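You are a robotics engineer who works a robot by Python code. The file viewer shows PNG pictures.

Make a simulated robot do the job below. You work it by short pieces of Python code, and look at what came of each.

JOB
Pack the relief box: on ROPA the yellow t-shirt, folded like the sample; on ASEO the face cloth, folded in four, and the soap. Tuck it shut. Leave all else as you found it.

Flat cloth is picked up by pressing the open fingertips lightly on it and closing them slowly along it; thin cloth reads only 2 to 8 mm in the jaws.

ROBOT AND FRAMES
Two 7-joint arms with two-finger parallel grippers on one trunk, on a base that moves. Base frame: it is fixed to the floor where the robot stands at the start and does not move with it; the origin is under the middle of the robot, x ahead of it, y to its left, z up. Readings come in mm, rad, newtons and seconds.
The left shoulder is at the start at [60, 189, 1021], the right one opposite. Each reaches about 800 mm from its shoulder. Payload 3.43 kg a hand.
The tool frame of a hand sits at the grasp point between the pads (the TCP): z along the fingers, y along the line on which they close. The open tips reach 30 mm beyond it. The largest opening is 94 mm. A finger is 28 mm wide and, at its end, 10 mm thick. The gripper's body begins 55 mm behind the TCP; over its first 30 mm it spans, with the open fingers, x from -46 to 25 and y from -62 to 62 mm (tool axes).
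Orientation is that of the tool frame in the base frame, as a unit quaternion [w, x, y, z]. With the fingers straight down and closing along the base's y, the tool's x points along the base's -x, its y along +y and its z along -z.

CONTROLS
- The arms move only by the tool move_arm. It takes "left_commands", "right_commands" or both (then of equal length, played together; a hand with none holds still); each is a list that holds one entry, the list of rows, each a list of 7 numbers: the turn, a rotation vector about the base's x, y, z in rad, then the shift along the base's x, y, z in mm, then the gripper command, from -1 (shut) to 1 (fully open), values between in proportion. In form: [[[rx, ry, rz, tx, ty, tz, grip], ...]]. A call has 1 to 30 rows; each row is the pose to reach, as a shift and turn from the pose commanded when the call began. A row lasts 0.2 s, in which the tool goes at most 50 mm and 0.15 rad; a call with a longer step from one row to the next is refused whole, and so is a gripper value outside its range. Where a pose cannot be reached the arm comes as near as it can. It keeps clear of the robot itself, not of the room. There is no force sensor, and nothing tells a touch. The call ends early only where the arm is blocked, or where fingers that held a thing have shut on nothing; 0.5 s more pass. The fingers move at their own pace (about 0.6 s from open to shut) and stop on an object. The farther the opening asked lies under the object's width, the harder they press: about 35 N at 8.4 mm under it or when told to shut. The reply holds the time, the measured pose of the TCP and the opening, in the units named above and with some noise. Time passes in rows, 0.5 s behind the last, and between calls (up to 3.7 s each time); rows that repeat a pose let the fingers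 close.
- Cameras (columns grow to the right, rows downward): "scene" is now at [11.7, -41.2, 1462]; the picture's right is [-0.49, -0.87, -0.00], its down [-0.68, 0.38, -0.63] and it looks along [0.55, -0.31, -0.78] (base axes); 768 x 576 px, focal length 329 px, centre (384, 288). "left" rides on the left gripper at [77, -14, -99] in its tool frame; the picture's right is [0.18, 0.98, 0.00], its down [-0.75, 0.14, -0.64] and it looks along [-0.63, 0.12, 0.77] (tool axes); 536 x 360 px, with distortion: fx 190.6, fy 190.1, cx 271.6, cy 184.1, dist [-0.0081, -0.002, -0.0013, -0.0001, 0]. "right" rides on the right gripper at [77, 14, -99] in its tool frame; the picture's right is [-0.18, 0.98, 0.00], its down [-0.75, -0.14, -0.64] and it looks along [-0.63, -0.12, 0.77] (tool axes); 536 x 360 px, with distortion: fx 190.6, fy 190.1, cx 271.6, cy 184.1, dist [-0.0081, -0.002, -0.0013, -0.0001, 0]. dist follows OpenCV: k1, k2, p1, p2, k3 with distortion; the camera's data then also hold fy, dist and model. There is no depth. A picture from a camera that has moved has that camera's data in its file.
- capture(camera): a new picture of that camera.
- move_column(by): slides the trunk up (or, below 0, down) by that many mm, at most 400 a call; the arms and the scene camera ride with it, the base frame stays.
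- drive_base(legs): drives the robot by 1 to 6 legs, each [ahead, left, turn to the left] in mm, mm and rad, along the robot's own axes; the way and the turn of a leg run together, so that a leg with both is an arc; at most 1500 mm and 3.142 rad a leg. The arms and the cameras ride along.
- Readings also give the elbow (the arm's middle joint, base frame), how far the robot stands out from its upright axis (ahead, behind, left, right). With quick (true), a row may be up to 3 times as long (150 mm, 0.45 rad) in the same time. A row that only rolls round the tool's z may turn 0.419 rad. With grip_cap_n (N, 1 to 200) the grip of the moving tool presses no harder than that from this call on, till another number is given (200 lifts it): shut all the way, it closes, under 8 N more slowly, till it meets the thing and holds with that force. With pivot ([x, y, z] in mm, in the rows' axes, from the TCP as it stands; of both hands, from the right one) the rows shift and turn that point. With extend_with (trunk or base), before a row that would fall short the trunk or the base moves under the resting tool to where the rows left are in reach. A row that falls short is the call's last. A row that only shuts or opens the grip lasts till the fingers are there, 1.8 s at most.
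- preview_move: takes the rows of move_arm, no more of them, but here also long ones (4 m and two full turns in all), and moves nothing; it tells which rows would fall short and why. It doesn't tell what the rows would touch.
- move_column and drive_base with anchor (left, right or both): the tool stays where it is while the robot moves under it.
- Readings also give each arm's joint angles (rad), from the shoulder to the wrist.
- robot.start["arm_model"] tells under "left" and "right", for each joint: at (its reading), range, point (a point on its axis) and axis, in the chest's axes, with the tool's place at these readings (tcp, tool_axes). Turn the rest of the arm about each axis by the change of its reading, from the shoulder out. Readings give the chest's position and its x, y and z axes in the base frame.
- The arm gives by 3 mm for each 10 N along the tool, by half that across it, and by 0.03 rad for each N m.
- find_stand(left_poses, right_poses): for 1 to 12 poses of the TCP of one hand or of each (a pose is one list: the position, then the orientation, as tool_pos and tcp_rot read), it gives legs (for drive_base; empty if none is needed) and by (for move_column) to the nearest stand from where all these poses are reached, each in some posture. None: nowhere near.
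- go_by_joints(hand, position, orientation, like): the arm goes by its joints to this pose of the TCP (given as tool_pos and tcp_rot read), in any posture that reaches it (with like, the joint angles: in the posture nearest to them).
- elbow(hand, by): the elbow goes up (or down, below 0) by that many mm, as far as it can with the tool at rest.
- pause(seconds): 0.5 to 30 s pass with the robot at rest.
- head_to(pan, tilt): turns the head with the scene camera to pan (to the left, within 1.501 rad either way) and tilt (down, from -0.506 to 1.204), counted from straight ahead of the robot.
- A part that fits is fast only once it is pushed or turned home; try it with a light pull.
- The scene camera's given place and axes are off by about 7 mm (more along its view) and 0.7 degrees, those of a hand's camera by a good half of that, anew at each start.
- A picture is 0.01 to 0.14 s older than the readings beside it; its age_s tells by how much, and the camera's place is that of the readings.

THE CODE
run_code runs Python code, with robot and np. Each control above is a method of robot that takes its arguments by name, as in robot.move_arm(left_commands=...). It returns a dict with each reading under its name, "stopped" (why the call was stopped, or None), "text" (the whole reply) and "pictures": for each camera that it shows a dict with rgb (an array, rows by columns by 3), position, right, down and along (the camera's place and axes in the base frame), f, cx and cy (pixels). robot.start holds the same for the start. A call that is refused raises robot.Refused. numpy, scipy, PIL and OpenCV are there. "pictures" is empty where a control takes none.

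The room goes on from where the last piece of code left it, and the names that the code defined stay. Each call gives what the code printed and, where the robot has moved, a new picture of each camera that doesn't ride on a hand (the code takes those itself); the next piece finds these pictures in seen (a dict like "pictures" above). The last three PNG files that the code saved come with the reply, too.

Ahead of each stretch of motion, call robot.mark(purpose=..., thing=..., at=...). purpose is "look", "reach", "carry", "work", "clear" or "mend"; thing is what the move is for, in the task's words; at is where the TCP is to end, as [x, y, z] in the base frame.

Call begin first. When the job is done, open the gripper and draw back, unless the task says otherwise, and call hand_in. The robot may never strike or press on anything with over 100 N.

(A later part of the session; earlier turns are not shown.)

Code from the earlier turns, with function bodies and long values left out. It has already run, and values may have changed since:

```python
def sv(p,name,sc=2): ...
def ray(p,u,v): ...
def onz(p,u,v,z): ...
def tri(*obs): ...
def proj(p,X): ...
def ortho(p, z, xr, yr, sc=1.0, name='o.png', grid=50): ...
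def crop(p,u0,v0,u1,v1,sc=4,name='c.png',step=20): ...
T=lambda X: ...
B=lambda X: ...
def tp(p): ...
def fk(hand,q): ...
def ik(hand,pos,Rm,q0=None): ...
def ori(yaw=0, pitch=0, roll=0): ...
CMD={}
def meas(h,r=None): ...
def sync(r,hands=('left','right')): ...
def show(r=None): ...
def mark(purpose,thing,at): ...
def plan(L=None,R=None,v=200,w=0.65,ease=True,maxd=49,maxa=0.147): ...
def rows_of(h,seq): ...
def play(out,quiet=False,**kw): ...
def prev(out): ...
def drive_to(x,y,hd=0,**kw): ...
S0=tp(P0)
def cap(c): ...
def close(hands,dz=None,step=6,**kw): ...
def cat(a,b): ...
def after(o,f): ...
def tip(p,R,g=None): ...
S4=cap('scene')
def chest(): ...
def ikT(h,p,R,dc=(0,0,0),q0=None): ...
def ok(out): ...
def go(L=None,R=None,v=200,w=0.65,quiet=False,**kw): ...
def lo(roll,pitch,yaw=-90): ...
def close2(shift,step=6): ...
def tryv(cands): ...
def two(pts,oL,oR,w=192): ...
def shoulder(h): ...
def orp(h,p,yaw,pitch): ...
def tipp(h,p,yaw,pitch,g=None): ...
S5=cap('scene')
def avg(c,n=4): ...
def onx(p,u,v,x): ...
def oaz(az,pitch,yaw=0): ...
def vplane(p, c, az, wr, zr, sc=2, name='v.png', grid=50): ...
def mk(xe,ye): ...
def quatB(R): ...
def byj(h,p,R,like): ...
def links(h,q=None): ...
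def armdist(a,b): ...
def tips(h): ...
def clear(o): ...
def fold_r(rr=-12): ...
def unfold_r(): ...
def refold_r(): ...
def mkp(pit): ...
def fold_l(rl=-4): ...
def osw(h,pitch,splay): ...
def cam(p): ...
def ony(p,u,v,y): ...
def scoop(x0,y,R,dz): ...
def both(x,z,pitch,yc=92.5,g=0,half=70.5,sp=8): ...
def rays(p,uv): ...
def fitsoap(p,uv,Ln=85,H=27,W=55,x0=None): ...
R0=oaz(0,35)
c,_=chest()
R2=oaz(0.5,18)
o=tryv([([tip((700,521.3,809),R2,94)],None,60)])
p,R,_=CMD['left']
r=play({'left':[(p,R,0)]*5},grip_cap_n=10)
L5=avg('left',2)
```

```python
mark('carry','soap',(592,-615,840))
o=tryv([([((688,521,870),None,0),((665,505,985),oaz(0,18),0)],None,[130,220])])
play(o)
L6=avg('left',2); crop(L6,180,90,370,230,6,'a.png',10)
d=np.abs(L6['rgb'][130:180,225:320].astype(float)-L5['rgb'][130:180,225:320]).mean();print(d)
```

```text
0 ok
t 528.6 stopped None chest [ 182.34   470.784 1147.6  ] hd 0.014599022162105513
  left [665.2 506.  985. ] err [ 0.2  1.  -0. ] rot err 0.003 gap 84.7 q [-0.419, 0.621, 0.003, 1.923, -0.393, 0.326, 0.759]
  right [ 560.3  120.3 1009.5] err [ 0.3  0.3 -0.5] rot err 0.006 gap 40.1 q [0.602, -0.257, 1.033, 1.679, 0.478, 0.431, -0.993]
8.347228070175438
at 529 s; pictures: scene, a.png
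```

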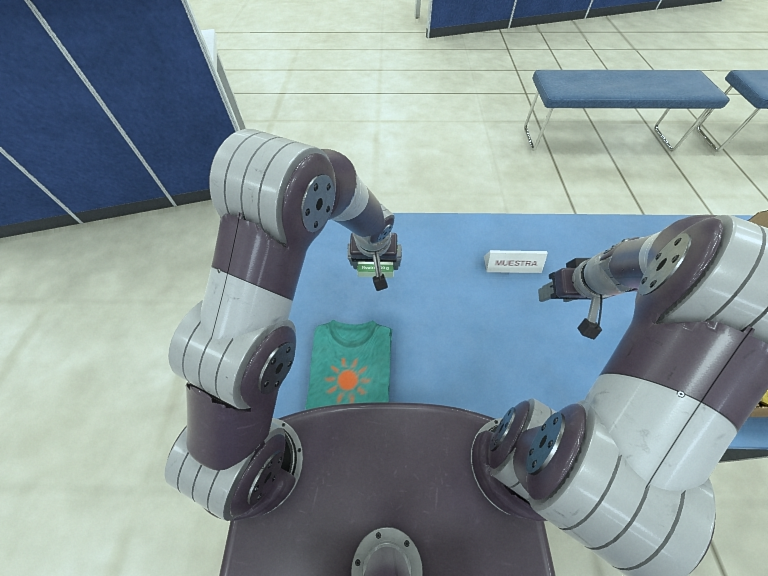

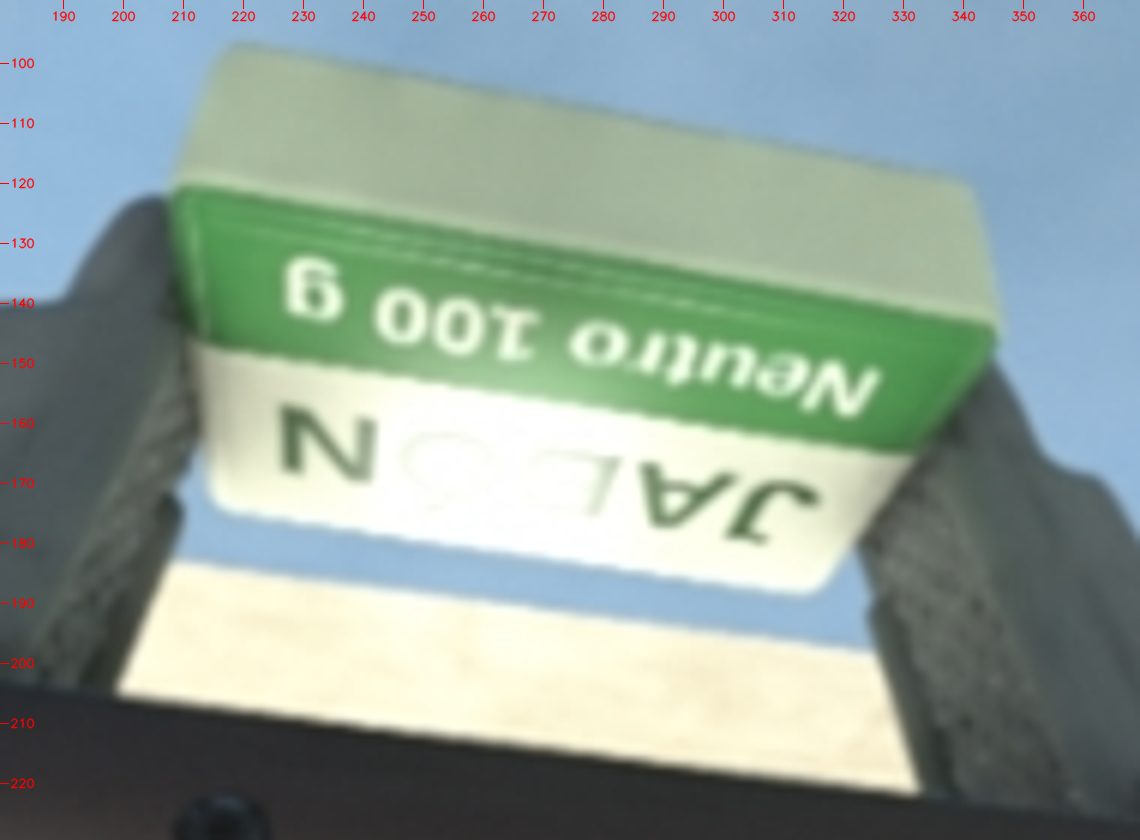

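```python
r=drive_to(55,-498,0)
S=avg('scene',4); sv(S,'s.png')
L6=avg('left',3); sv(L6,'l.png')
Rr=avg('right',3); sv(Rr,'r.png')
```

```text
t 533.7 stopped None chest [  56.618 -495.286 1147.6  ] hd 0.002599022162105502
  left [ 539.7 -467.   984.5] err [0. 0. 0.] rot err 0.000 gap 84.7 q [-0.419, 0.623, 0.003, 1.922, -0.393, 0.326, 0.759]
  right [ 429.6 -850.5 1010.2] err [0. 0. 0.] rot err 0.000 gap 40.1 q [0.602, -0.258, 1.033, 1.681, 0.478, 0.431, -0.993]
at 534 s; pictures: scene, s.png, l.png, r.png
```

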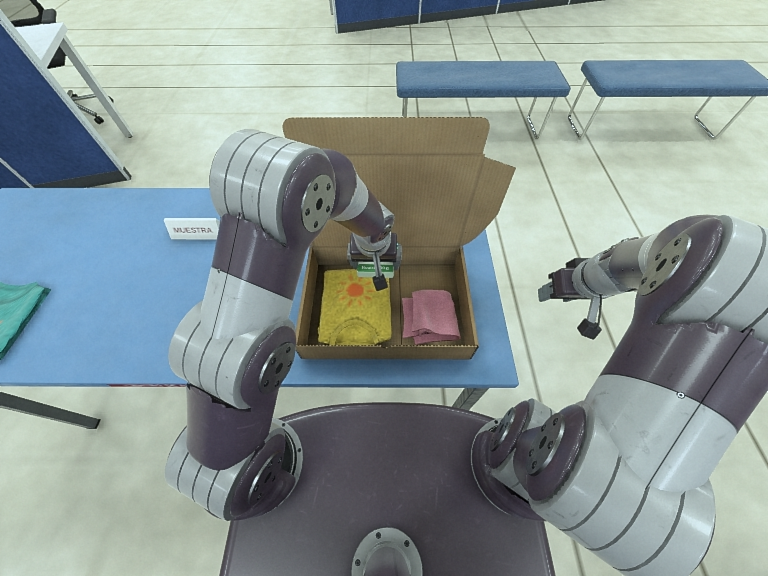

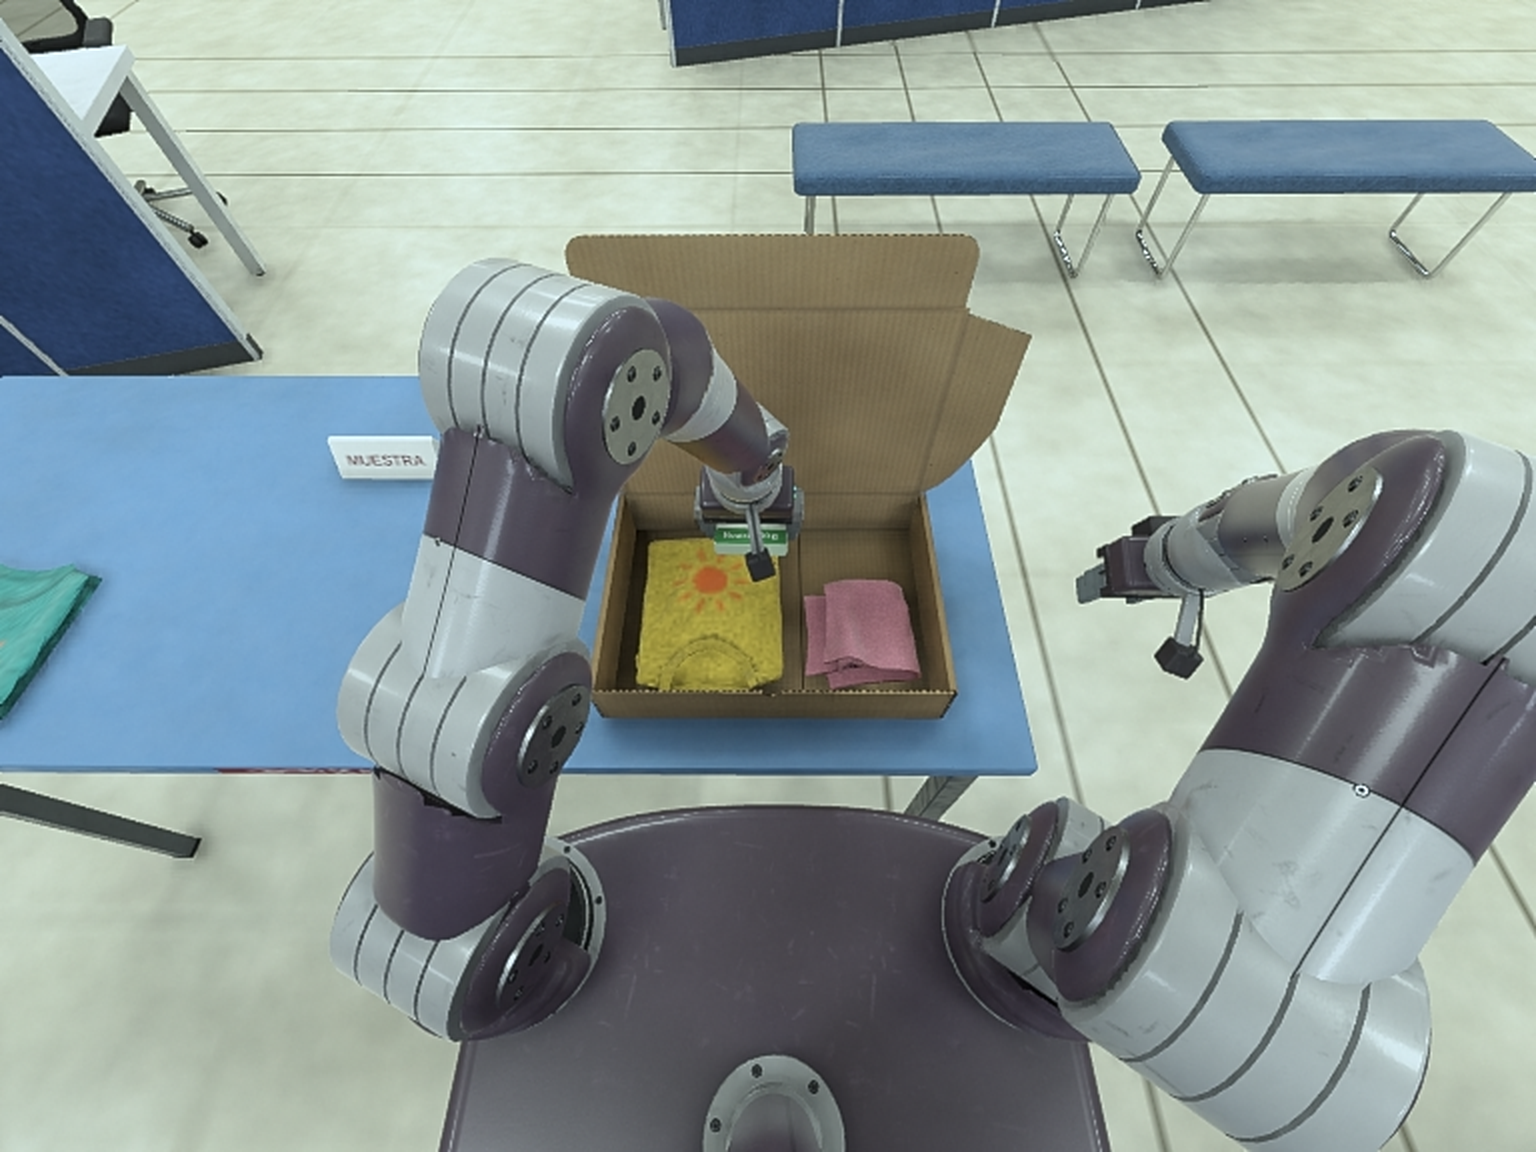

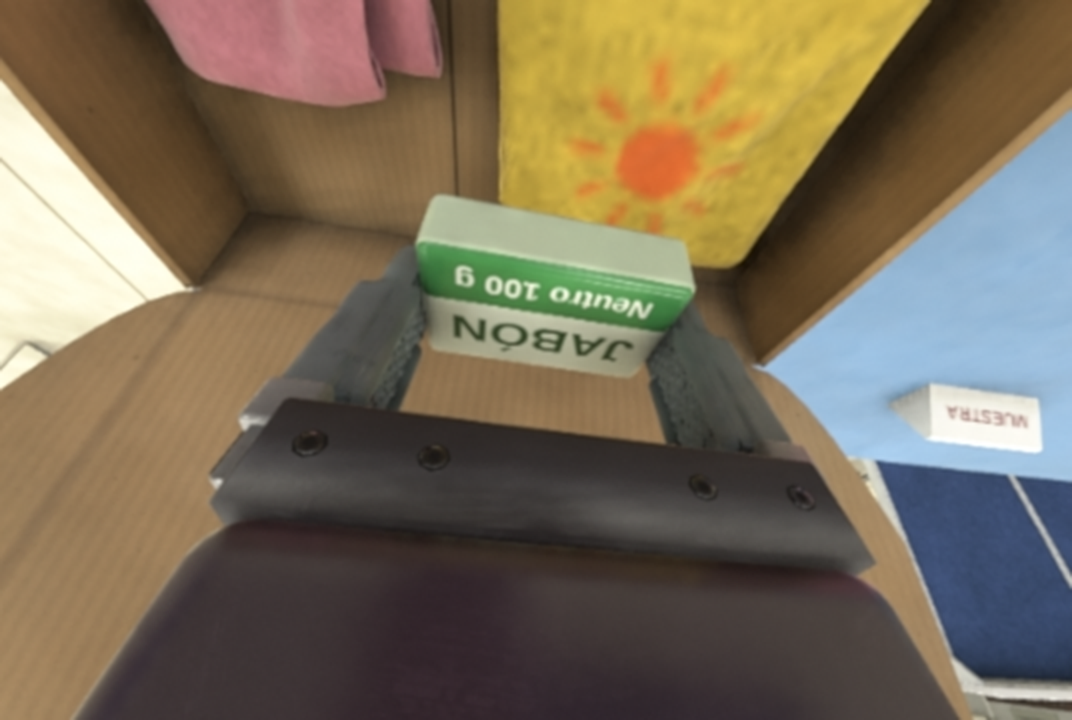

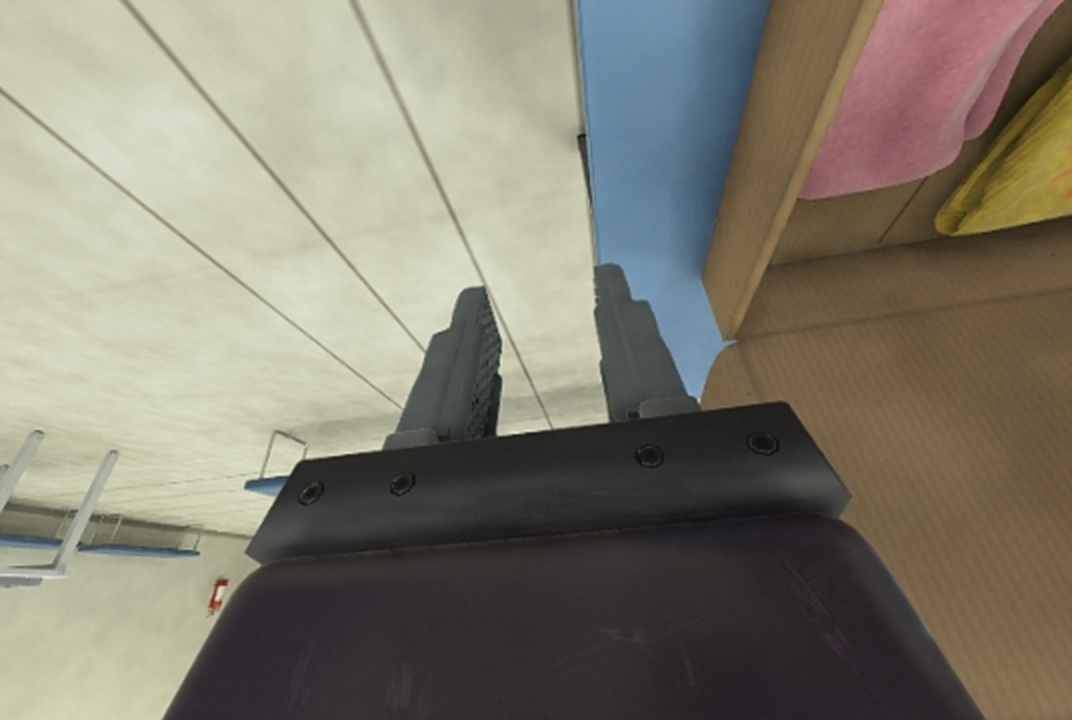

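```python
ortho(L6,804,(500,700),(-760,-480),4,'o.png',20)
ortho(S,804,(340,700),(-760,-260),2.4,'o2.png',20)
for n,(u,v),z in (('far right floor',(247,212),803),('far right top',(192,289),882),('far left top',(763,365),882),('cloth',(330,106),812)):
    print(n,onz(L6,u/2,v/2,z))
```

```text
far right floor [ 665.895 -696.962  803.   ]
far right top [ 672.46  -701.679  882.   ]
far left top [ 665.526 -272.45   882.   ]
cloth [ 566.834 -600.708  812.   ]
at 534 s; pictures: o.png, o2.png
```

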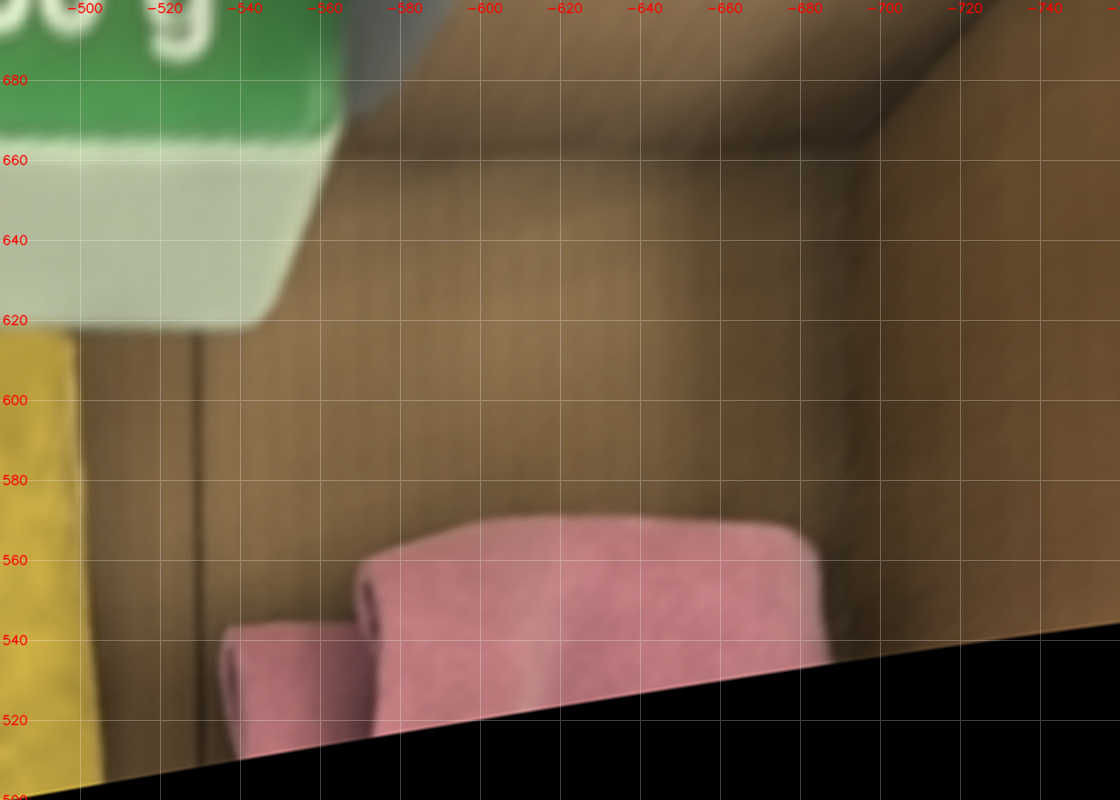

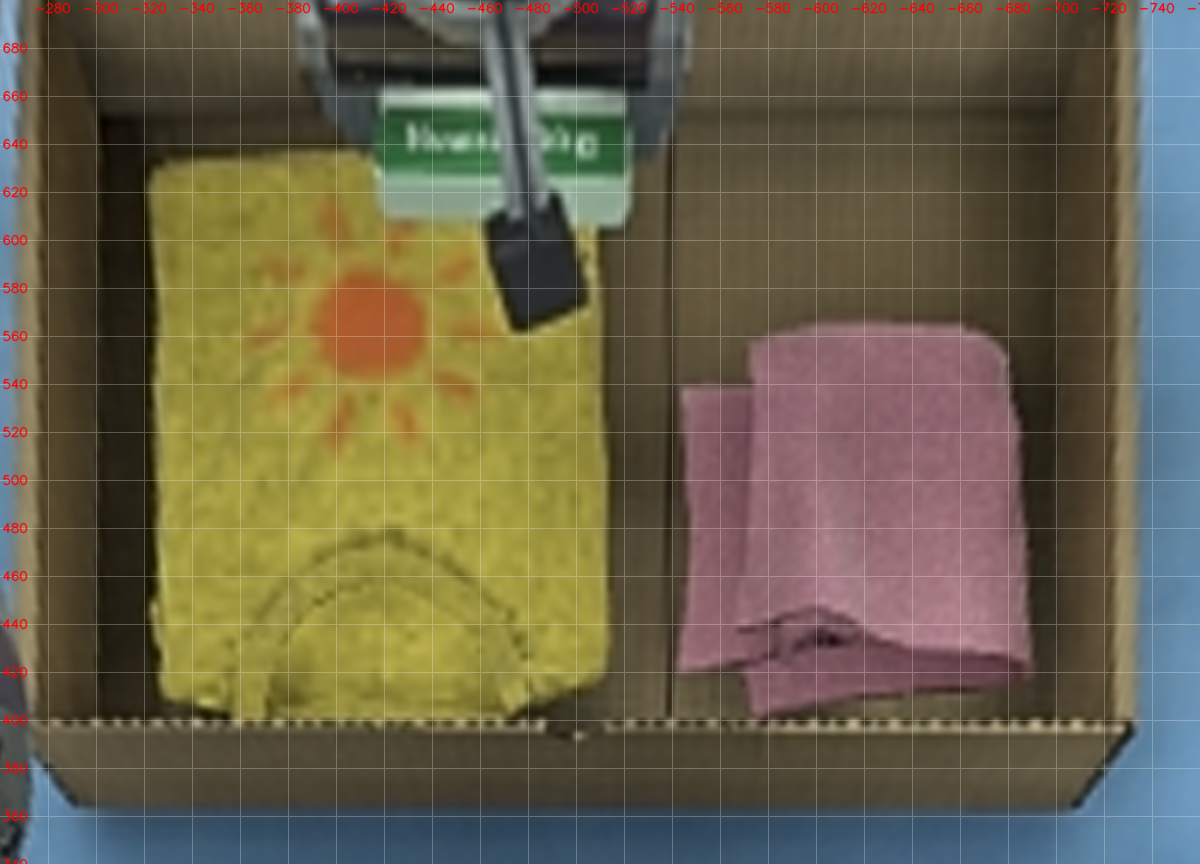

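```python
R2=oaz(0,18)
mark('carry','soap',tip((616,-604,812.5),R2)[0])
o=tryv([([tip((595,-570,925),R2,0),tip((614,-603,860),R2,0),tip((616,-604,812.5),R2,0)],None,[220,170,80])])
clear(o)
play(o)
L7=avg('left',2); sv(L7,'l.png')
```

```text
0 ok
[(332, np.float64(0.69), np.float64(-0.26)), (322, np.float64(0.81), np.float64(-0.26)), (312, np.float64(0.92), np.float64(-0.26)), (295, np.float64(1.04), np.float64(-0.26)), (281, np.float64(1.15), np.float64(-0.26)), (277, np.float64(1.21), np.float64(-0.26)), (275, np.float64(1.25), np.float64(-0.26)), (273, np.float64(1.29), np.float64(-0.26)), (272, np.float64(1.3), np.float64(-0.26))]
t 535.9 stopped None chest [  56.605 -497.228 1147.8  ] hd 0.002599022162105502
  left [ 606.1 -604.7  841.1] err [-0.6 -0.7  0.1] rot err 0.001 gap 84.7 q [-0.609, 1.271, -0.04, 1.178, -0.379, 0.499, 0.922]
  right [ 429.2 -851.9 1009.6] err [-0.4 -1.4 -0.6] rot err 0.003 gap 40.1 q [0.602, -0.262, 1.035, 1.682, 0.48, 0.431, -0.995]
at 536 s; pictures: scene, l.png
```

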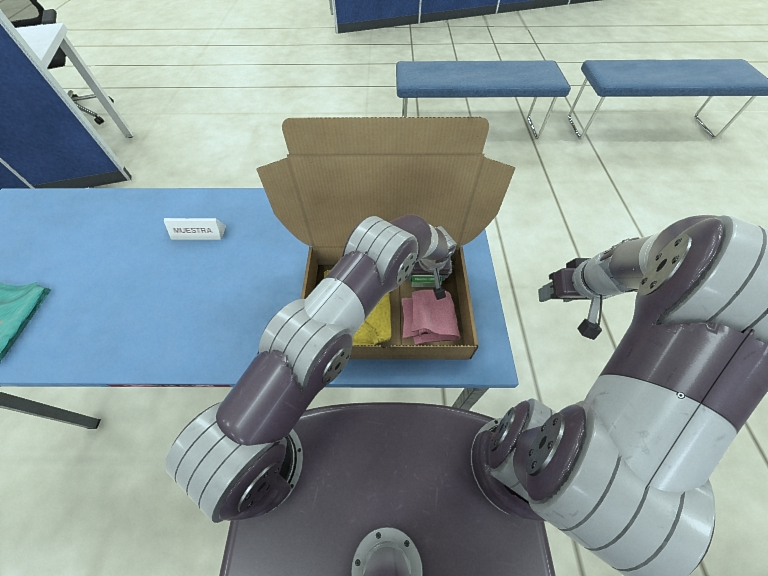

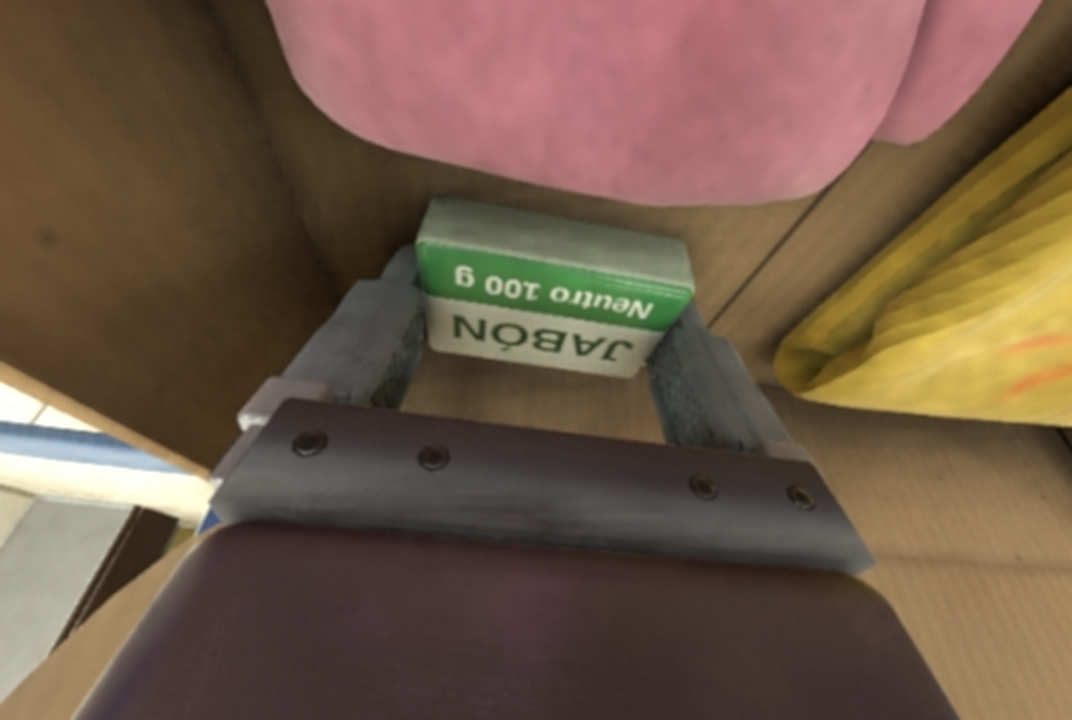

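```python
S=avg('scene',5); crop(S,240,100,540,280,5,'a.png',10)
for k in ('P0','P1','S0','S1','S2','S4','S5'):
    p=globals()[k]; print(k,np.round(p['position']),np.round(p['along'],2),p['rgb'].shape, np.round(proj(p,[660,-500,1170])))
Rr=avg('right',4)
```

```text
P0 [  12.  -41. 1462.] [ 0.55 -0.31 -0.78] (576, 768, 3) [421.  92.]
P1 [  16.   35. 1465.] [ 0.59  0.29 -0.75] (576, 768, 3) [940. 238.]
S0 [   3.  -43. 1462.] [ 0.47 -0.42 -0.78] (576, 768, 3) [341.  92.]
S1 [  23.   31. 1465.] [ 0.64  0.15 -0.75] (576, 768, 3) [783. 180.]
S2 [  89.  -99. 1533.] [ 0.54 -0.01 -0.84] (576, 768, 3) [595. 135.]
S4 [  90.  -97. 1535.] [ 0.54 -0.01 -0.84] (576, 768, 3) [596. 136.]
S5 [  99.  117. 1704.] [ 0.54 -0.   -0.84] (576, 768, 3) [653. 207.]
at 536 s; pictures: a.png
```

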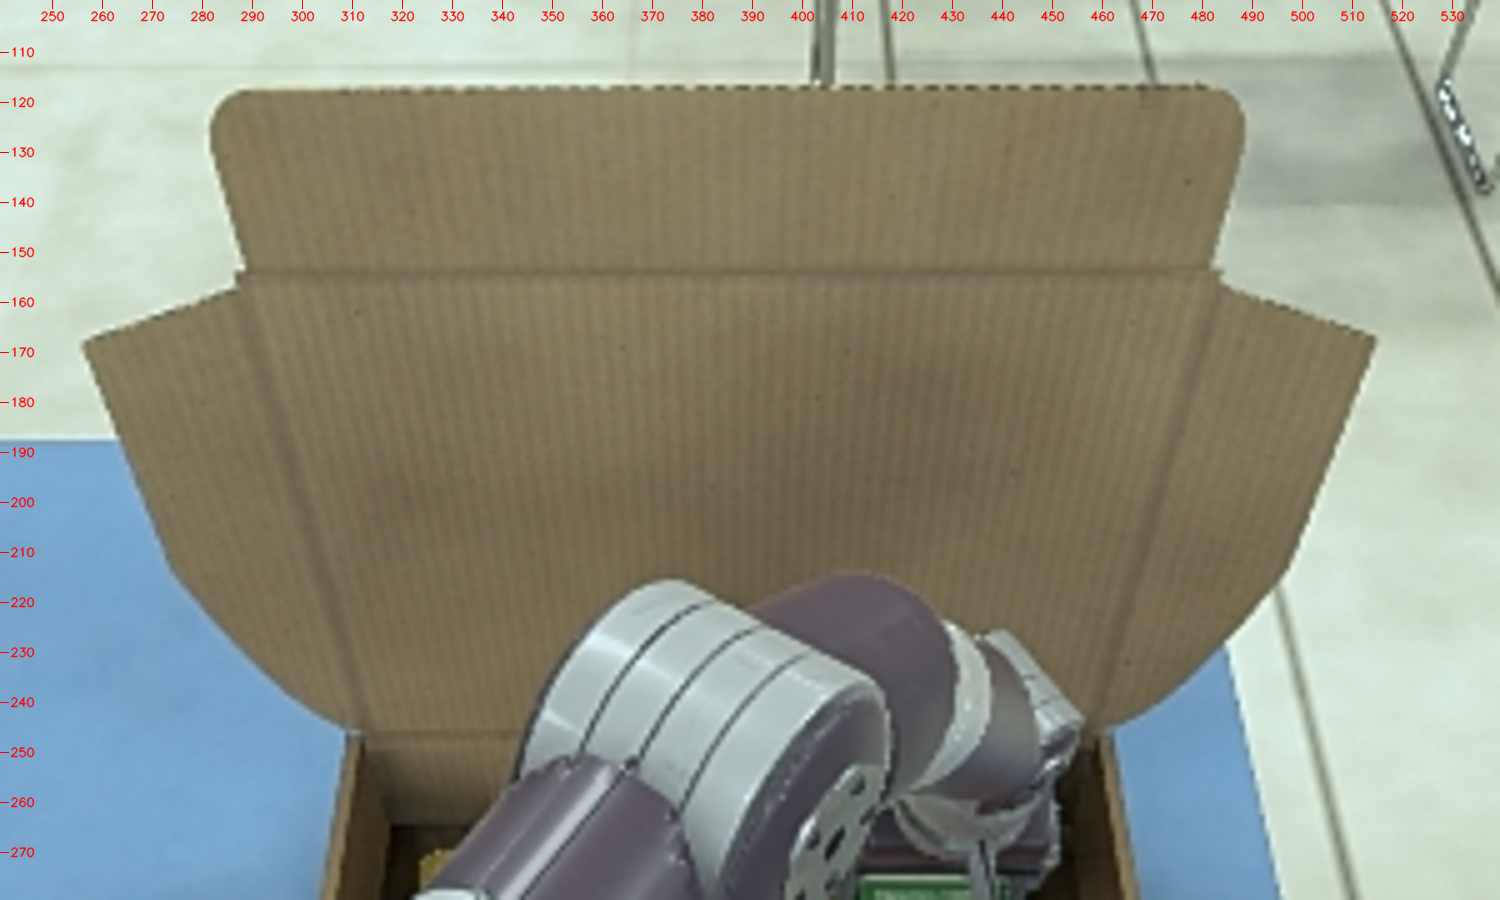

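```python
crop(S4,480,60,768,330,4,'a.png',10)
crop(S5,540,130,768,380,4,'b.png',10)
crop(S0,220,20,520,300,4,'c.png',10)
```

```text
at 536 s; pictures: a.png, b.png, c.png
```

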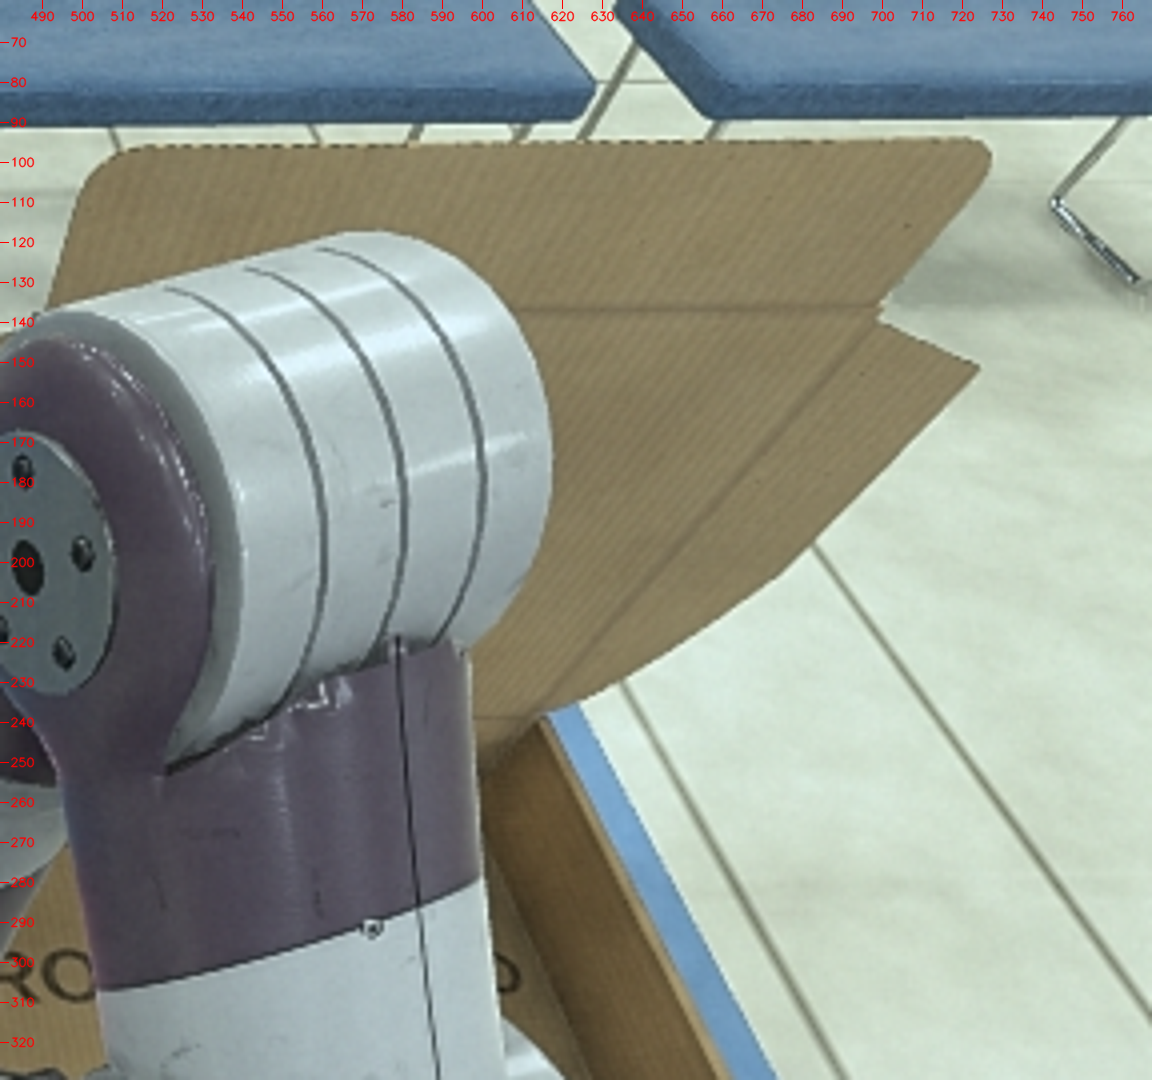

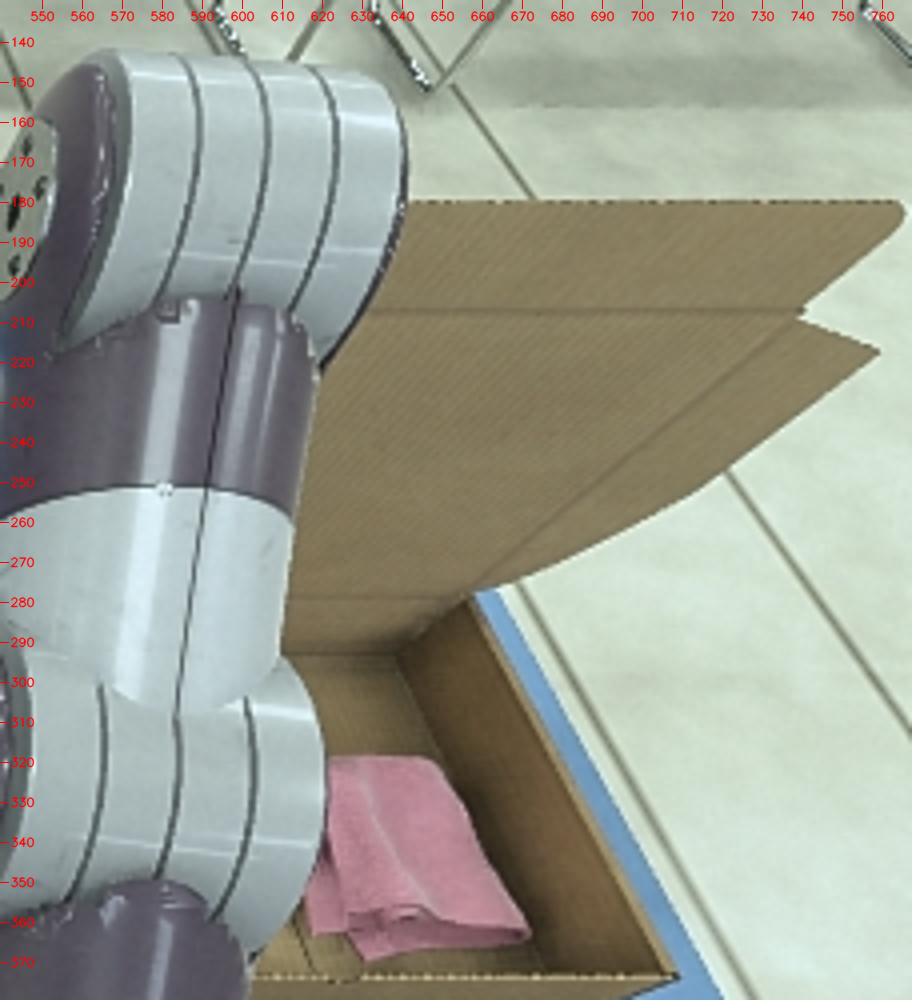

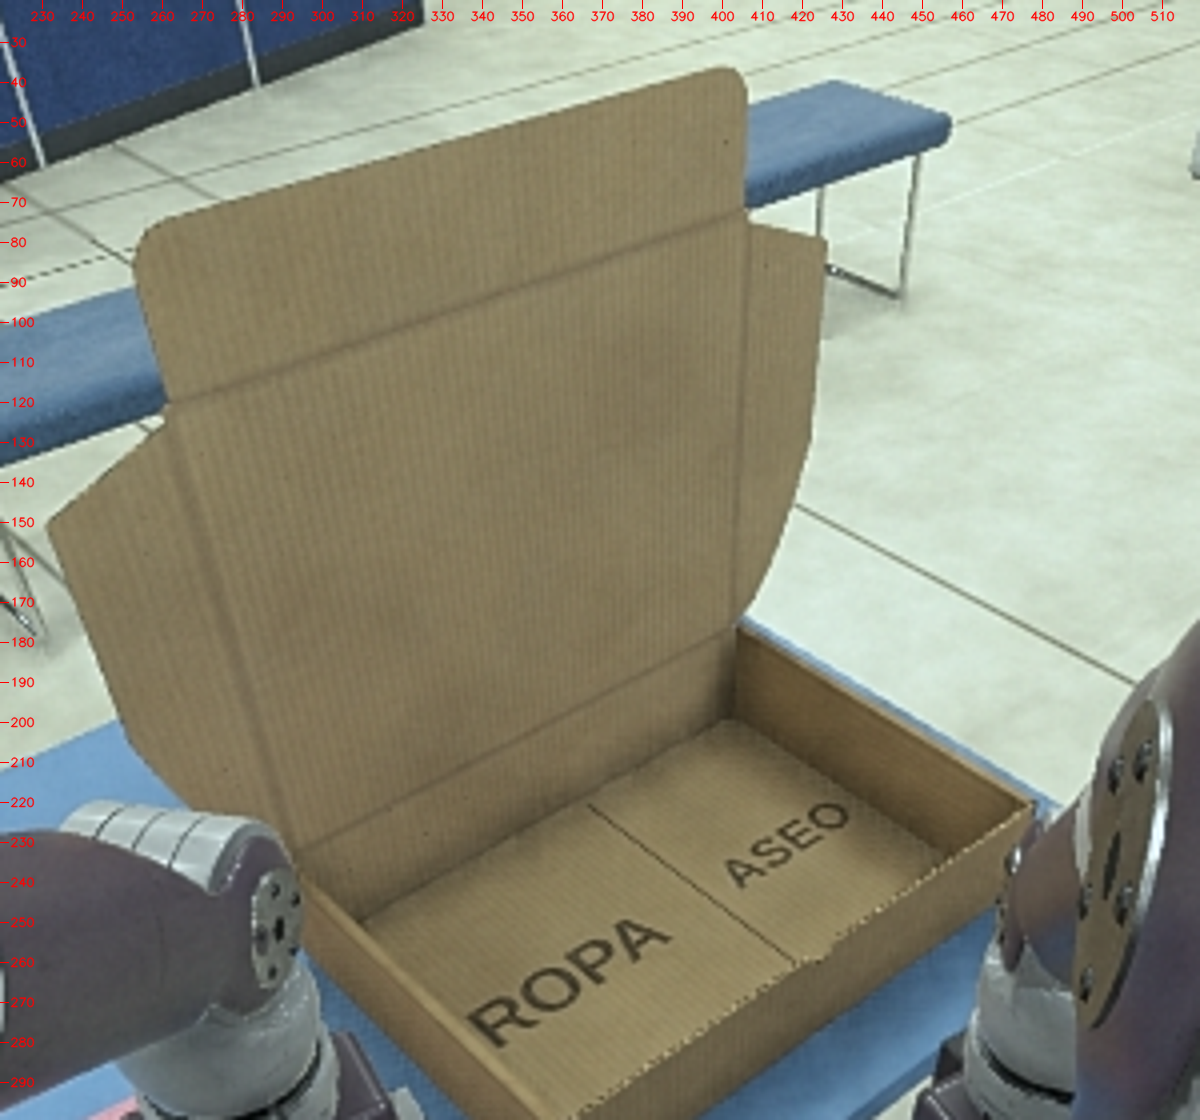

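```python
pts={'Rtip':[(S,514.8,167.3),(S4,724.5,151.3),(S5,759.5,217),(S0,426,79.5)],
'Rroot':[(S,483.5,156.5),(S4,698.5,139.8),(S5,738.5,209),(S0,406.5,75)],
'Rcrease':[(S,483.5,153.5),(S4,701,136),(S5,740.5,207),(S0,406.5,71.5)],
'Rknee':[(S,497,214),(S4,675,202.5),(S5,714,252),(S0,422,130)],
'Rhinge':[(S,461.5,245),(S4,615,238),(S5,658,277.5),(S0,404,174.5)],
'Rflap':[(S,486,119),(S4,726.5,95.5),(S5,765,180.5),(S0,404.5,38.5)],
'Ltip':[(S,256,168),(S0,231,150.5)],
'Lcrease':[(S,286.8,154),(S0,260.5,121)],
'Lknee':[(S,273.5,213),(S0,251.5,204)],
'Lflap':[(S,284,120),(S0,256,76.5)],
}
for k,v in pts.items(): print(k,tri(*v))
for n,u,v in (('hingeL crease',312,245.5),('hingeR crease',458.5,245),('outL',308.5,246.5),('inL',312,247),('outR',462,246.5),('inR',459,247)):
    print(n,onz(S,u,v,882))
for n,u,v in (('Lcrease top',288.5,157),('Rcrease top',482,157),('flapL',288.7,153),('flapR',481.8,153),('flap wide L',281.5,128),('flap wide R',488.3,126),('top',385,117.3)):
    print(n,onx(S,u,v,661))
```

```text
Rtip (array([ 658.468, -773.217, 1135.504]), [1.1, 1.0, 2.8, 2.7])
Rroot (array([ 658.834, -700.862, 1161.109]), [0.9, 0.2, 2.5, 2.1])
Rcrease (array([ 657.673, -698.54 , 1169.058]), [0.8, 0.7, 1.8, 1.8])
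Rknee (array([ 656.962, -773.65 , 1003.887]), [1.8, 1.4, 4.7, 3.5])
Rhinge (array([ 660.302, -710.968,  880.633]), [0.9, 2.1, 3.4, 2.3])
Rflap (array([ 660.653, -686.869, 1239.295]), [1.8, 2.7, 3.1, 4.8])
Ltip (array([ 660.581, -227.074, 1131.775]), [0.7, 0.7])
Lcrease (array([ 658.664, -301.166, 1166.625]), [0.6, 0.6])
Lknee (array([ 659.341, -227.707, 1004.653]), [0.5, 0.5])
Lflap (array([ 654.458, -314.879, 1241.115]), [0.5, 0.5])
hingeL crease [ 659.048 -299.056  882.   ]
hingeR crease [ 660.238 -702.001  882.   ]
outL [ 655.505 -289.867  882.   ]
inL [ 653.719 -299.684  882.   ]
outR [ 654.89 -710.94  882.  ]
inR [ 653.132 -702.499  882.   ]
Lcrease top [ 661.    -302.053 1158.698]
Rcrease top [ 661.    -697.996 1158.077]
flapL [ 661.    -304.727 1167.937]
flapR [ 661.    -695.288 1167.327]
flap wide L [ 661.    -304.194 1221.198]
flap wide R [ 661.    -693.259 1224.558]
top [ 661.    -499.391 1241.568]
at 536 s; pictures: none, as the robot has not moved
```

```python
c,_=chest()
def flap_pose(h,phi,g=8,d=26,y=-560,C=(661,1168)):
    R=ori(90 if h=='right' else -90,phi)
    return tip(np.array([C[0],y,C[1]])-d*R[:,2],R,g)
def hook_pose(h,phi,g,back=0,y=-560,P=(659,1194)):
    R=ori(90 if h=='right' else -90,phi);a=np.radians(phi)
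    return tip(np.array([P[0],y,P[1]])+g/2*np.array([np.cos(a),0,np.sin(a)])-back*R[:,2],R,g)
for dz in (80,130,180):
    q=np.array([0.2,0.3,0.5,1.2,0,0.3,-1.5]);print(dz)
    for k in [hook_pose('right',40,56,60),hook_pose('right',40,56)]+[flap_pose('right',a) for a in (55,75,95,110,125,135)]:
        q,ep,er=ikT('right',k[0],k[1],dc=(0,0,dz),q0=q);print('  ',np.round(k[0]),np.round(q,2),round(ep,1),round(er,3))
```

```text
80
   [ 623. -560. 1281.] [-0.32  0.06  0.54  1.31 -0.38  0.58 -1.  ] 0.0 0.0
   [ 661. -560. 1235.] [-0.29  0.22  0.56  1.22 -0.4   0.5  -0.99] 0.0 0.0
   [ 615. -560. 1200.] [-0.36 -0.31  1.35  1.08 -1.28  0.31 -0.09] 0.0 0.0
   [ 607. -560. 1182.] [-0.4  -0.31  1.47  1.25 -2.47  0.66  1.12] 0.0 0.0
   [ 605. -560. 1163.] [-0.39 -0.22  1.66  1.04 -2.68  0.96  1.29] 18.7 0.091
   [ 608. -560. 1149.] [-0.34 -0.04  1.66  0.78 -2.77  0.96  1.31] 61.6 0.263
   [ 615. -560. 1136.] [-0.31  0.52  1.66  0.03 -2.85  0.96  1.3 ] 111.3 0.325
   [ 621. -560. 1128.] [-0.3   0.49  1.66  0.03 -2.86  0.96  1.3 ] 117.1 0.47
130
   [ 623. -560. 1281.] [-0.32  0.04  0.7   1.31 -0.47  0.47 -0.89] 0.0 0.0
   [ 661. -560. 1235.] [-0.29  0.22  0.7   1.19 -0.5   0.4  -0.88] 0.0 0.0
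   [ 615. -560. 1200.] [-0.36 -0.31  1.57  0.93 -1.47  0.3   0.11] 0.0 0.0
   [ 607. -560. 1182.] [-0.4  -0.26  1.66  1.06 -2.52  0.71  1.18] 0.0 0.0
   [ 605. -560. 1163.] [-0.38 -0.04  1.66  0.92 -2.7   0.96  1.32] 30.2 0.141
   [ 608. -560. 1149.] [-0.35  0.62  1.66  0.03 -2.74  0.96  1.27] 100.0 0.183
   [ 615. -560. 1136.] [-0.3   0.59  1.66  0.03 -2.86  0.96  1.33] 107.3 0.397
   [ 621. -560. 1128.] [-0.3   0.57  1.66  0.03 -2.86  0.96  1.31] 115.4 0.543
180
   [ 623. -560. 1281.] [-0.32  0.    0.92  1.21 -0.57  0.39 -0.78] 0.0 0.0
   [ 661. -560. 1235.] [-0.29  0.21  0.92  1.06 -0.61  0.33 -0.76] 0.0 0.0
   [ 615. -560. 1200.] [-0.36 -0.22  1.66  0.85 -1.81  0.3   0.47] 0.0 0.0
   [ 607. -560. 1182.] [-0.4  -0.06  1.66  1.   -2.59  0.82  1.29] 0.0 0.0
   [ 605. -560. 1163.] [-0.38  0.18  1.66  0.73 -2.7   0.96  1.34] 41.7 0.177
   [ 608. -560. 1149.] [-0.34  0.7   1.66  0.03 -2.77  0.96  1.31] 90.3 0.25
   [ 615. -560. 1136.] [-0.3   0.67  1.66  0.03 -2.86  0.96  1.34] 101.6 0.467
   [ 621. -560. 1128.] [-0.3   0.64  1.66  0.03 -2.86  0.96  1.33] 112.6 0.614
at 536 s; pictures: none, as the robot has not moved
```

```python
sh=shoulder('right');print(sh)
YF=-655
AZ=np.degrees(np.arctan2(YF-sh[1],659-sh[0]));print(AZ)
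def flap_pose(phi,g=8,d=26,C=(661,1168),back=0):
    R=oaz(AZ,phi,90)
    return tip(np.array([C[0],YF,C[1]])-(d+back)*R[:,2],R,g)
def hook_pose(phi,g,back=0,P=(659,1194)):
    R=oaz(AZ,phi,90);n=oaz(AZ,phi+90,90)[:,2]
    return tip(np.array([P[0],YF,P[1]])+g/2*n-back*R[:,2],R,g)
for dz in (0,50,100,150):
    q=np.array([0.05,0.3,0.5,1.2,0,0.3,-1.5]);print(dz)
    for k in [hook_pose(40,56,60),hook_pose(40,56)]+[flap_pose(a) for a in (55,75,95,110,125,135)]:
        q,ep,er=ikT('right',k[0],k[1],dc=(0,0,dz),q0=q);print('  ',np.round(k[0]),np.round(q,2),round(ep,1),round(er,3))
```

```text
[ 116.324 -685.167 1147.46 ]
3.1817803425165887
0
   [ 623. -657. 1281.] [-0.05  0.04  0.37  1.29 -0.    0.74 -1.57] 0.0 0.0
   [ 661. -655. 1235.] [-0.05  0.17  0.4   1.23 -0.    0.65 -1.57] 0.0 0.0
   [ 615. -658. 1200.] [-0.05  0.03  0.32  1.84  0.03 -0.   -1.6 ] 0.0 0.0
   [ 607. -658. 1182.] [-0.05 -0.03  0.53  1.99 -0.   -0.66 -1.57] 0.0 0.0
   [ 605. -658. 1163.] [-0.05  0.08  0.76  1.92 -0.   -1.29 -1.57] 0.0 0.0
   [ 608. -658. 1149.] [-0.05  0.27  0.88  1.74 -0.   -1.68 -1.57] 0.0 0.0
   [ 615. -658. 1136.] [-0.05  0.51  0.92  1.5  -0.   -1.96 -1.57] 0.0 0.0
   [ 621. -657. 1128.] [-0.05  0.56  1.16  1.08 -0.   -2.01 -1.57] 0.0 0.0
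50
   [ 623. -657. 1281.] [-0.05  0.02  0.45  1.39 -0.    0.58 -1.57] 0.0 0.0
   [ 661. -655. 1235.] [-0.05  0.17  0.47  1.31 -0.    0.49 -1.57] 0.0 0.0
   [ 615. -658. 1200.] [-0.05 -0.11  0.72  1.66 -0.   -0.09 -1.57] 0.0 0.0
   [ 607. -658. 1182.] [-0.05 -0.16  0.97  1.74 -0.   -0.71 -1.57] 0.0 0.0
   [ 605. -658. 1163.] [-0.05 -0.02  1.2   1.6  -0.   -1.29 -1.57] 0.0 0.0
   [ 608. -658. 1149.] [-0.05  0.21  1.3   1.36 -0.   -1.64 -1.57] 0.0 0.0
   [ 615. -658. 1136.] [-0.05  0.51  1.28  1.08 -0.   -1.91 -1.57] 0.0 0.0
   [ 621. -657. 1128.] [-0.05  0.7   1.26  0.83 -0.   -2.01 -1.57] 0.0 0.0
100
   [ 623. -657. 1281.] [-0.05  0.02  0.53  1.47 -0.    0.43 -1.57] 0.0 0.0
   [ 661. -655. 1235.] [-0.05  0.19  0.55  1.36 -0.    0.35 -1.57] 0.0 0.0
   [ 615. -658. 1200.] [-0.05 -0.04  0.8   1.66 -0.   -0.24 -1.57] 0.0 0.0
   [ 607. -658. 1182.] [-0.05 -0.05  1.05  1.69 -0.   -0.86 -1.57] 0.0 0.0
   [ 605. -658. 1163.] [-0.05  0.14  1.25  1.49 -0.   -1.41 -1.57] 0.0 0.0
   [ 608. -658. 1149.] [-0.05  0.4   1.31  1.24 -0.   -1.73 -1.57] 0.0 0.0
   [ 615. -658. 1136.] [-0.05  0.72  1.24  0.95 -0.   -1.96 -1.57] 0.0 0.0
   [ 621. -657. 1128.] [-0.05  0.91  1.27  0.61 -0.   -2.01 -1.57] 0.0 0.0
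150
   [ 623. -657. 1281.] [-0.05  0.05  0.61  1.51 -0.    0.28 -1.57] 0.0 0.0
   [ 661. -655. 1235.] [-0.05  0.24  0.61  1.38 -0.    0.21 -1.57] 0.0 0.0
   [ 615. -658. 1200.] [-0.05  0.05  0.87  1.64 -0.   -0.38 -1.57] 0.0 0.0
   [ 607. -658. 1182.] [-0.05  0.09  1.12  1.61 -0.   -0.98 -1.57] 0.0 0.0
   [ 605. -658. 1163.] [-0.05  0.33  1.28  1.37 -0.   -1.5  -1.57] 0.0 0.0
   [ 608. -658. 1149.] [-0.05  0.62  1.29  1.1  -0.   -1.79 -1.57] 0.0 0.0
   [ 615. -658. 1136.] [-0.05  0.95  1.17  0.82 -0.   -1.99 -1.57] 0.0 0.0
   [ 621. -657. 1128.] [-0.05  1.16  1.17  0.45 -0.   -2.01 -1.57] 0.0 0.0
at 536 s; pictures: none, as the robot has not moved
```

```python
OFF={'left':np.array([7,8,0.]),'right':np.array([2,2,0.])}
def wing_R(h,phi,t):
    s=1 if h=='left' else -1
    return oaz(-s*(90-phi),90-t,0)
def wing_pose(h,phi,g=8,d=27,z=1060,t=25,back=0):
    s=1 if h=='left' else -1;a=np.radians(phi)
    C=np.array([659,-500+s*199,z])+OFF[h];u=np.array([-np.sin(a),s*np.cos(a),0]);R=wing_R(h,phi,t)
    return tip(C+d*u-back*R[:,2],R,g)
def wing_hook(h,phi=45,g=60,d=26,z=1060,t=25,back=0):
    s=1 if h=='left' else -1;a=np.radians(phi)
    P=np.array([656,-500+s*(199+d),z])+OFF[h];n=np.array([np.cos(a),s*np.sin(a),0]);R=wing_R(h,phi,t)
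    return tip(P+g/2*n-back*R[:,2],R,g)
for t in (10,25):
  for h in ('left','right'):
    q=np.array([0.3,0.3,0.8,1.2,0,-0.5,0]);print(h,t)
    for k in [wing_hook(h,back=70,t=t),wing_hook(h,t=t)]+[wing_pose(h,a,t=t) for a in (55,70,85,100,115,130)]:
        q,ep,er=ikT(h,k[0],k[1],q0=q);print('  ',np.round(k[0]),np.round(q,2),round(ep,1),round(er,3))
```

```text
left 10
   [ 615. -176. 1077.] [ 0.65  0.59  0.65  1.21 -1.58 -1.35  0.71] 0.0 0.0
   [ 663. -225. 1065.] [ 0.51  0.67  0.63  1.14 -1.47 -1.26  0.72] 0.0 0.0
   [ 620. -261. 1065.] [ 0.45  0.37  0.82  1.46 -1.19 -1.18  0.46] 0.0 0.0
   [ 613. -274. 1065.] [ 0.32  0.21  0.93  1.62 -0.76 -1.11  0.26] 0.0 0.0
   [ 610. -288. 1065.] [ 0.12  0.12  0.98  1.72 -0.24 -1.08  0.08] 0.0 0.0
   [ 610. -303. 1065.] [-0.1   0.15  0.95  1.73  0.31 -1.09 -0.1 ] 0.0 0.0
   [ 615. -317. 1065.] [-0.29  0.26  0.86  1.65  0.81 -1.12 -0.27] 0.0 0.0
   [ 623. -329. 1065.] [-0.41  0.43  0.74  1.48  1.23 -1.2  -0.47] 0.0 0.0
right 10
   [ 610. -814. 1077.] [ 0.66  0.57  0.67  1.23 -1.58 -1.36  0.69] 0.0 0.0
   [ 658. -765. 1065.] [ 0.51  0.64  0.64  1.16 -1.47 -1.26  0.7 ] 0.0 0.0
   [ 615. -729. 1065.] [ 0.45  0.35  0.83  1.48 -1.19 -1.19  0.45] 0.0 0.0
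   [ 608. -716. 1065.] [ 0.32  0.19  0.94  1.64 -0.75 -1.12  0.25] 0.0 0.0
   [ 605. -702. 1065.] [ 0.12  0.11  0.98  1.74 -0.23 -1.1   0.07] 0.0 0.0
   [ 605. -687. 1065.] [-0.11  0.13  0.96  1.75  0.32 -1.1  -0.1 ] 0.0 0.0
   [ 610. -673. 1065.] [-0.3   0.24  0.87  1.66  0.82 -1.14 -0.27] 0.0 0.0
   [ 618. -661. 1065.] [-0.42  0.42  0.75  1.5   1.24 -1.21 -0.46] 0.0 0.0
left 25
   [ 620. -182. 1102.] [ 0.6   0.49  0.53  1.28 -1.8  -1.16  0.93] 0.0 0.0
   [ 665. -227. 1073.] [ 0.47  0.59  0.52  1.2  -1.71 -1.06  0.93] 0.0 0.0
   [ 622. -262. 1073.] [ 0.4   0.28  0.72  1.5  -1.4  -0.9   0.7 ] 0.0 0.0
   [ 615. -274. 1073.] [ 0.29  0.09  0.87  1.62 -0.95 -0.73  0.5 ] 0.0 0.0
   [ 612. -288. 1073.] [ 0.11 -0.02  0.95  1.67 -0.32 -0.61  0.18] 0.0 0.0
   [ 613. -302. 1073.] [-0.09  0.04  0.85  1.73  0.4  -0.65 -0.21] 0.0 0.0
   [ 617. -316. 1073.] [-0.26  0.19  0.71  1.7   0.98 -0.77 -0.48] 0.0 0.0
   [ 624. -328. 1073.] [-0.37  0.37  0.58  1.57  1.43 -0.93 -0.68] 0.0 0.0
right 25
   [ 615. -808. 1102.] [ 0.61  0.47  0.54  1.31 -1.79 -1.15  0.92] 0.0 0.0
   [ 660. -763. 1073.] [ 0.47  0.57  0.54  1.23 -1.7  -1.05  0.91] 0.0 0.0
   [ 617. -728. 1073.] [ 0.41  0.26  0.73  1.53 -1.39 -0.9   0.68] 0.0 0.0
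   [ 610. -716. 1073.] [ 0.29  0.07  0.87  1.64 -0.93 -0.73  0.49] 0.0 0.0
   [ 607. -702. 1073.] [ 0.11 -0.04  0.95  1.7  -0.3  -0.62  0.17] 0.0 0.0
   [ 608. -688. 1073.] [-0.1   0.03  0.86  1.76  0.41 -0.66 -0.21] 0.0 0.0
   [ 612. -674. 1073.] [-0.27  0.18  0.72  1.72  0.99 -0.78 -0.48] 0.0 0.0
   [ 619. -662. 1073.] [-0.37  0.36  0.59  1.59  1.43 -0.94 -0.67] 0.0 0.0
at 536 s; pictures: none, as the robot has not moved
```

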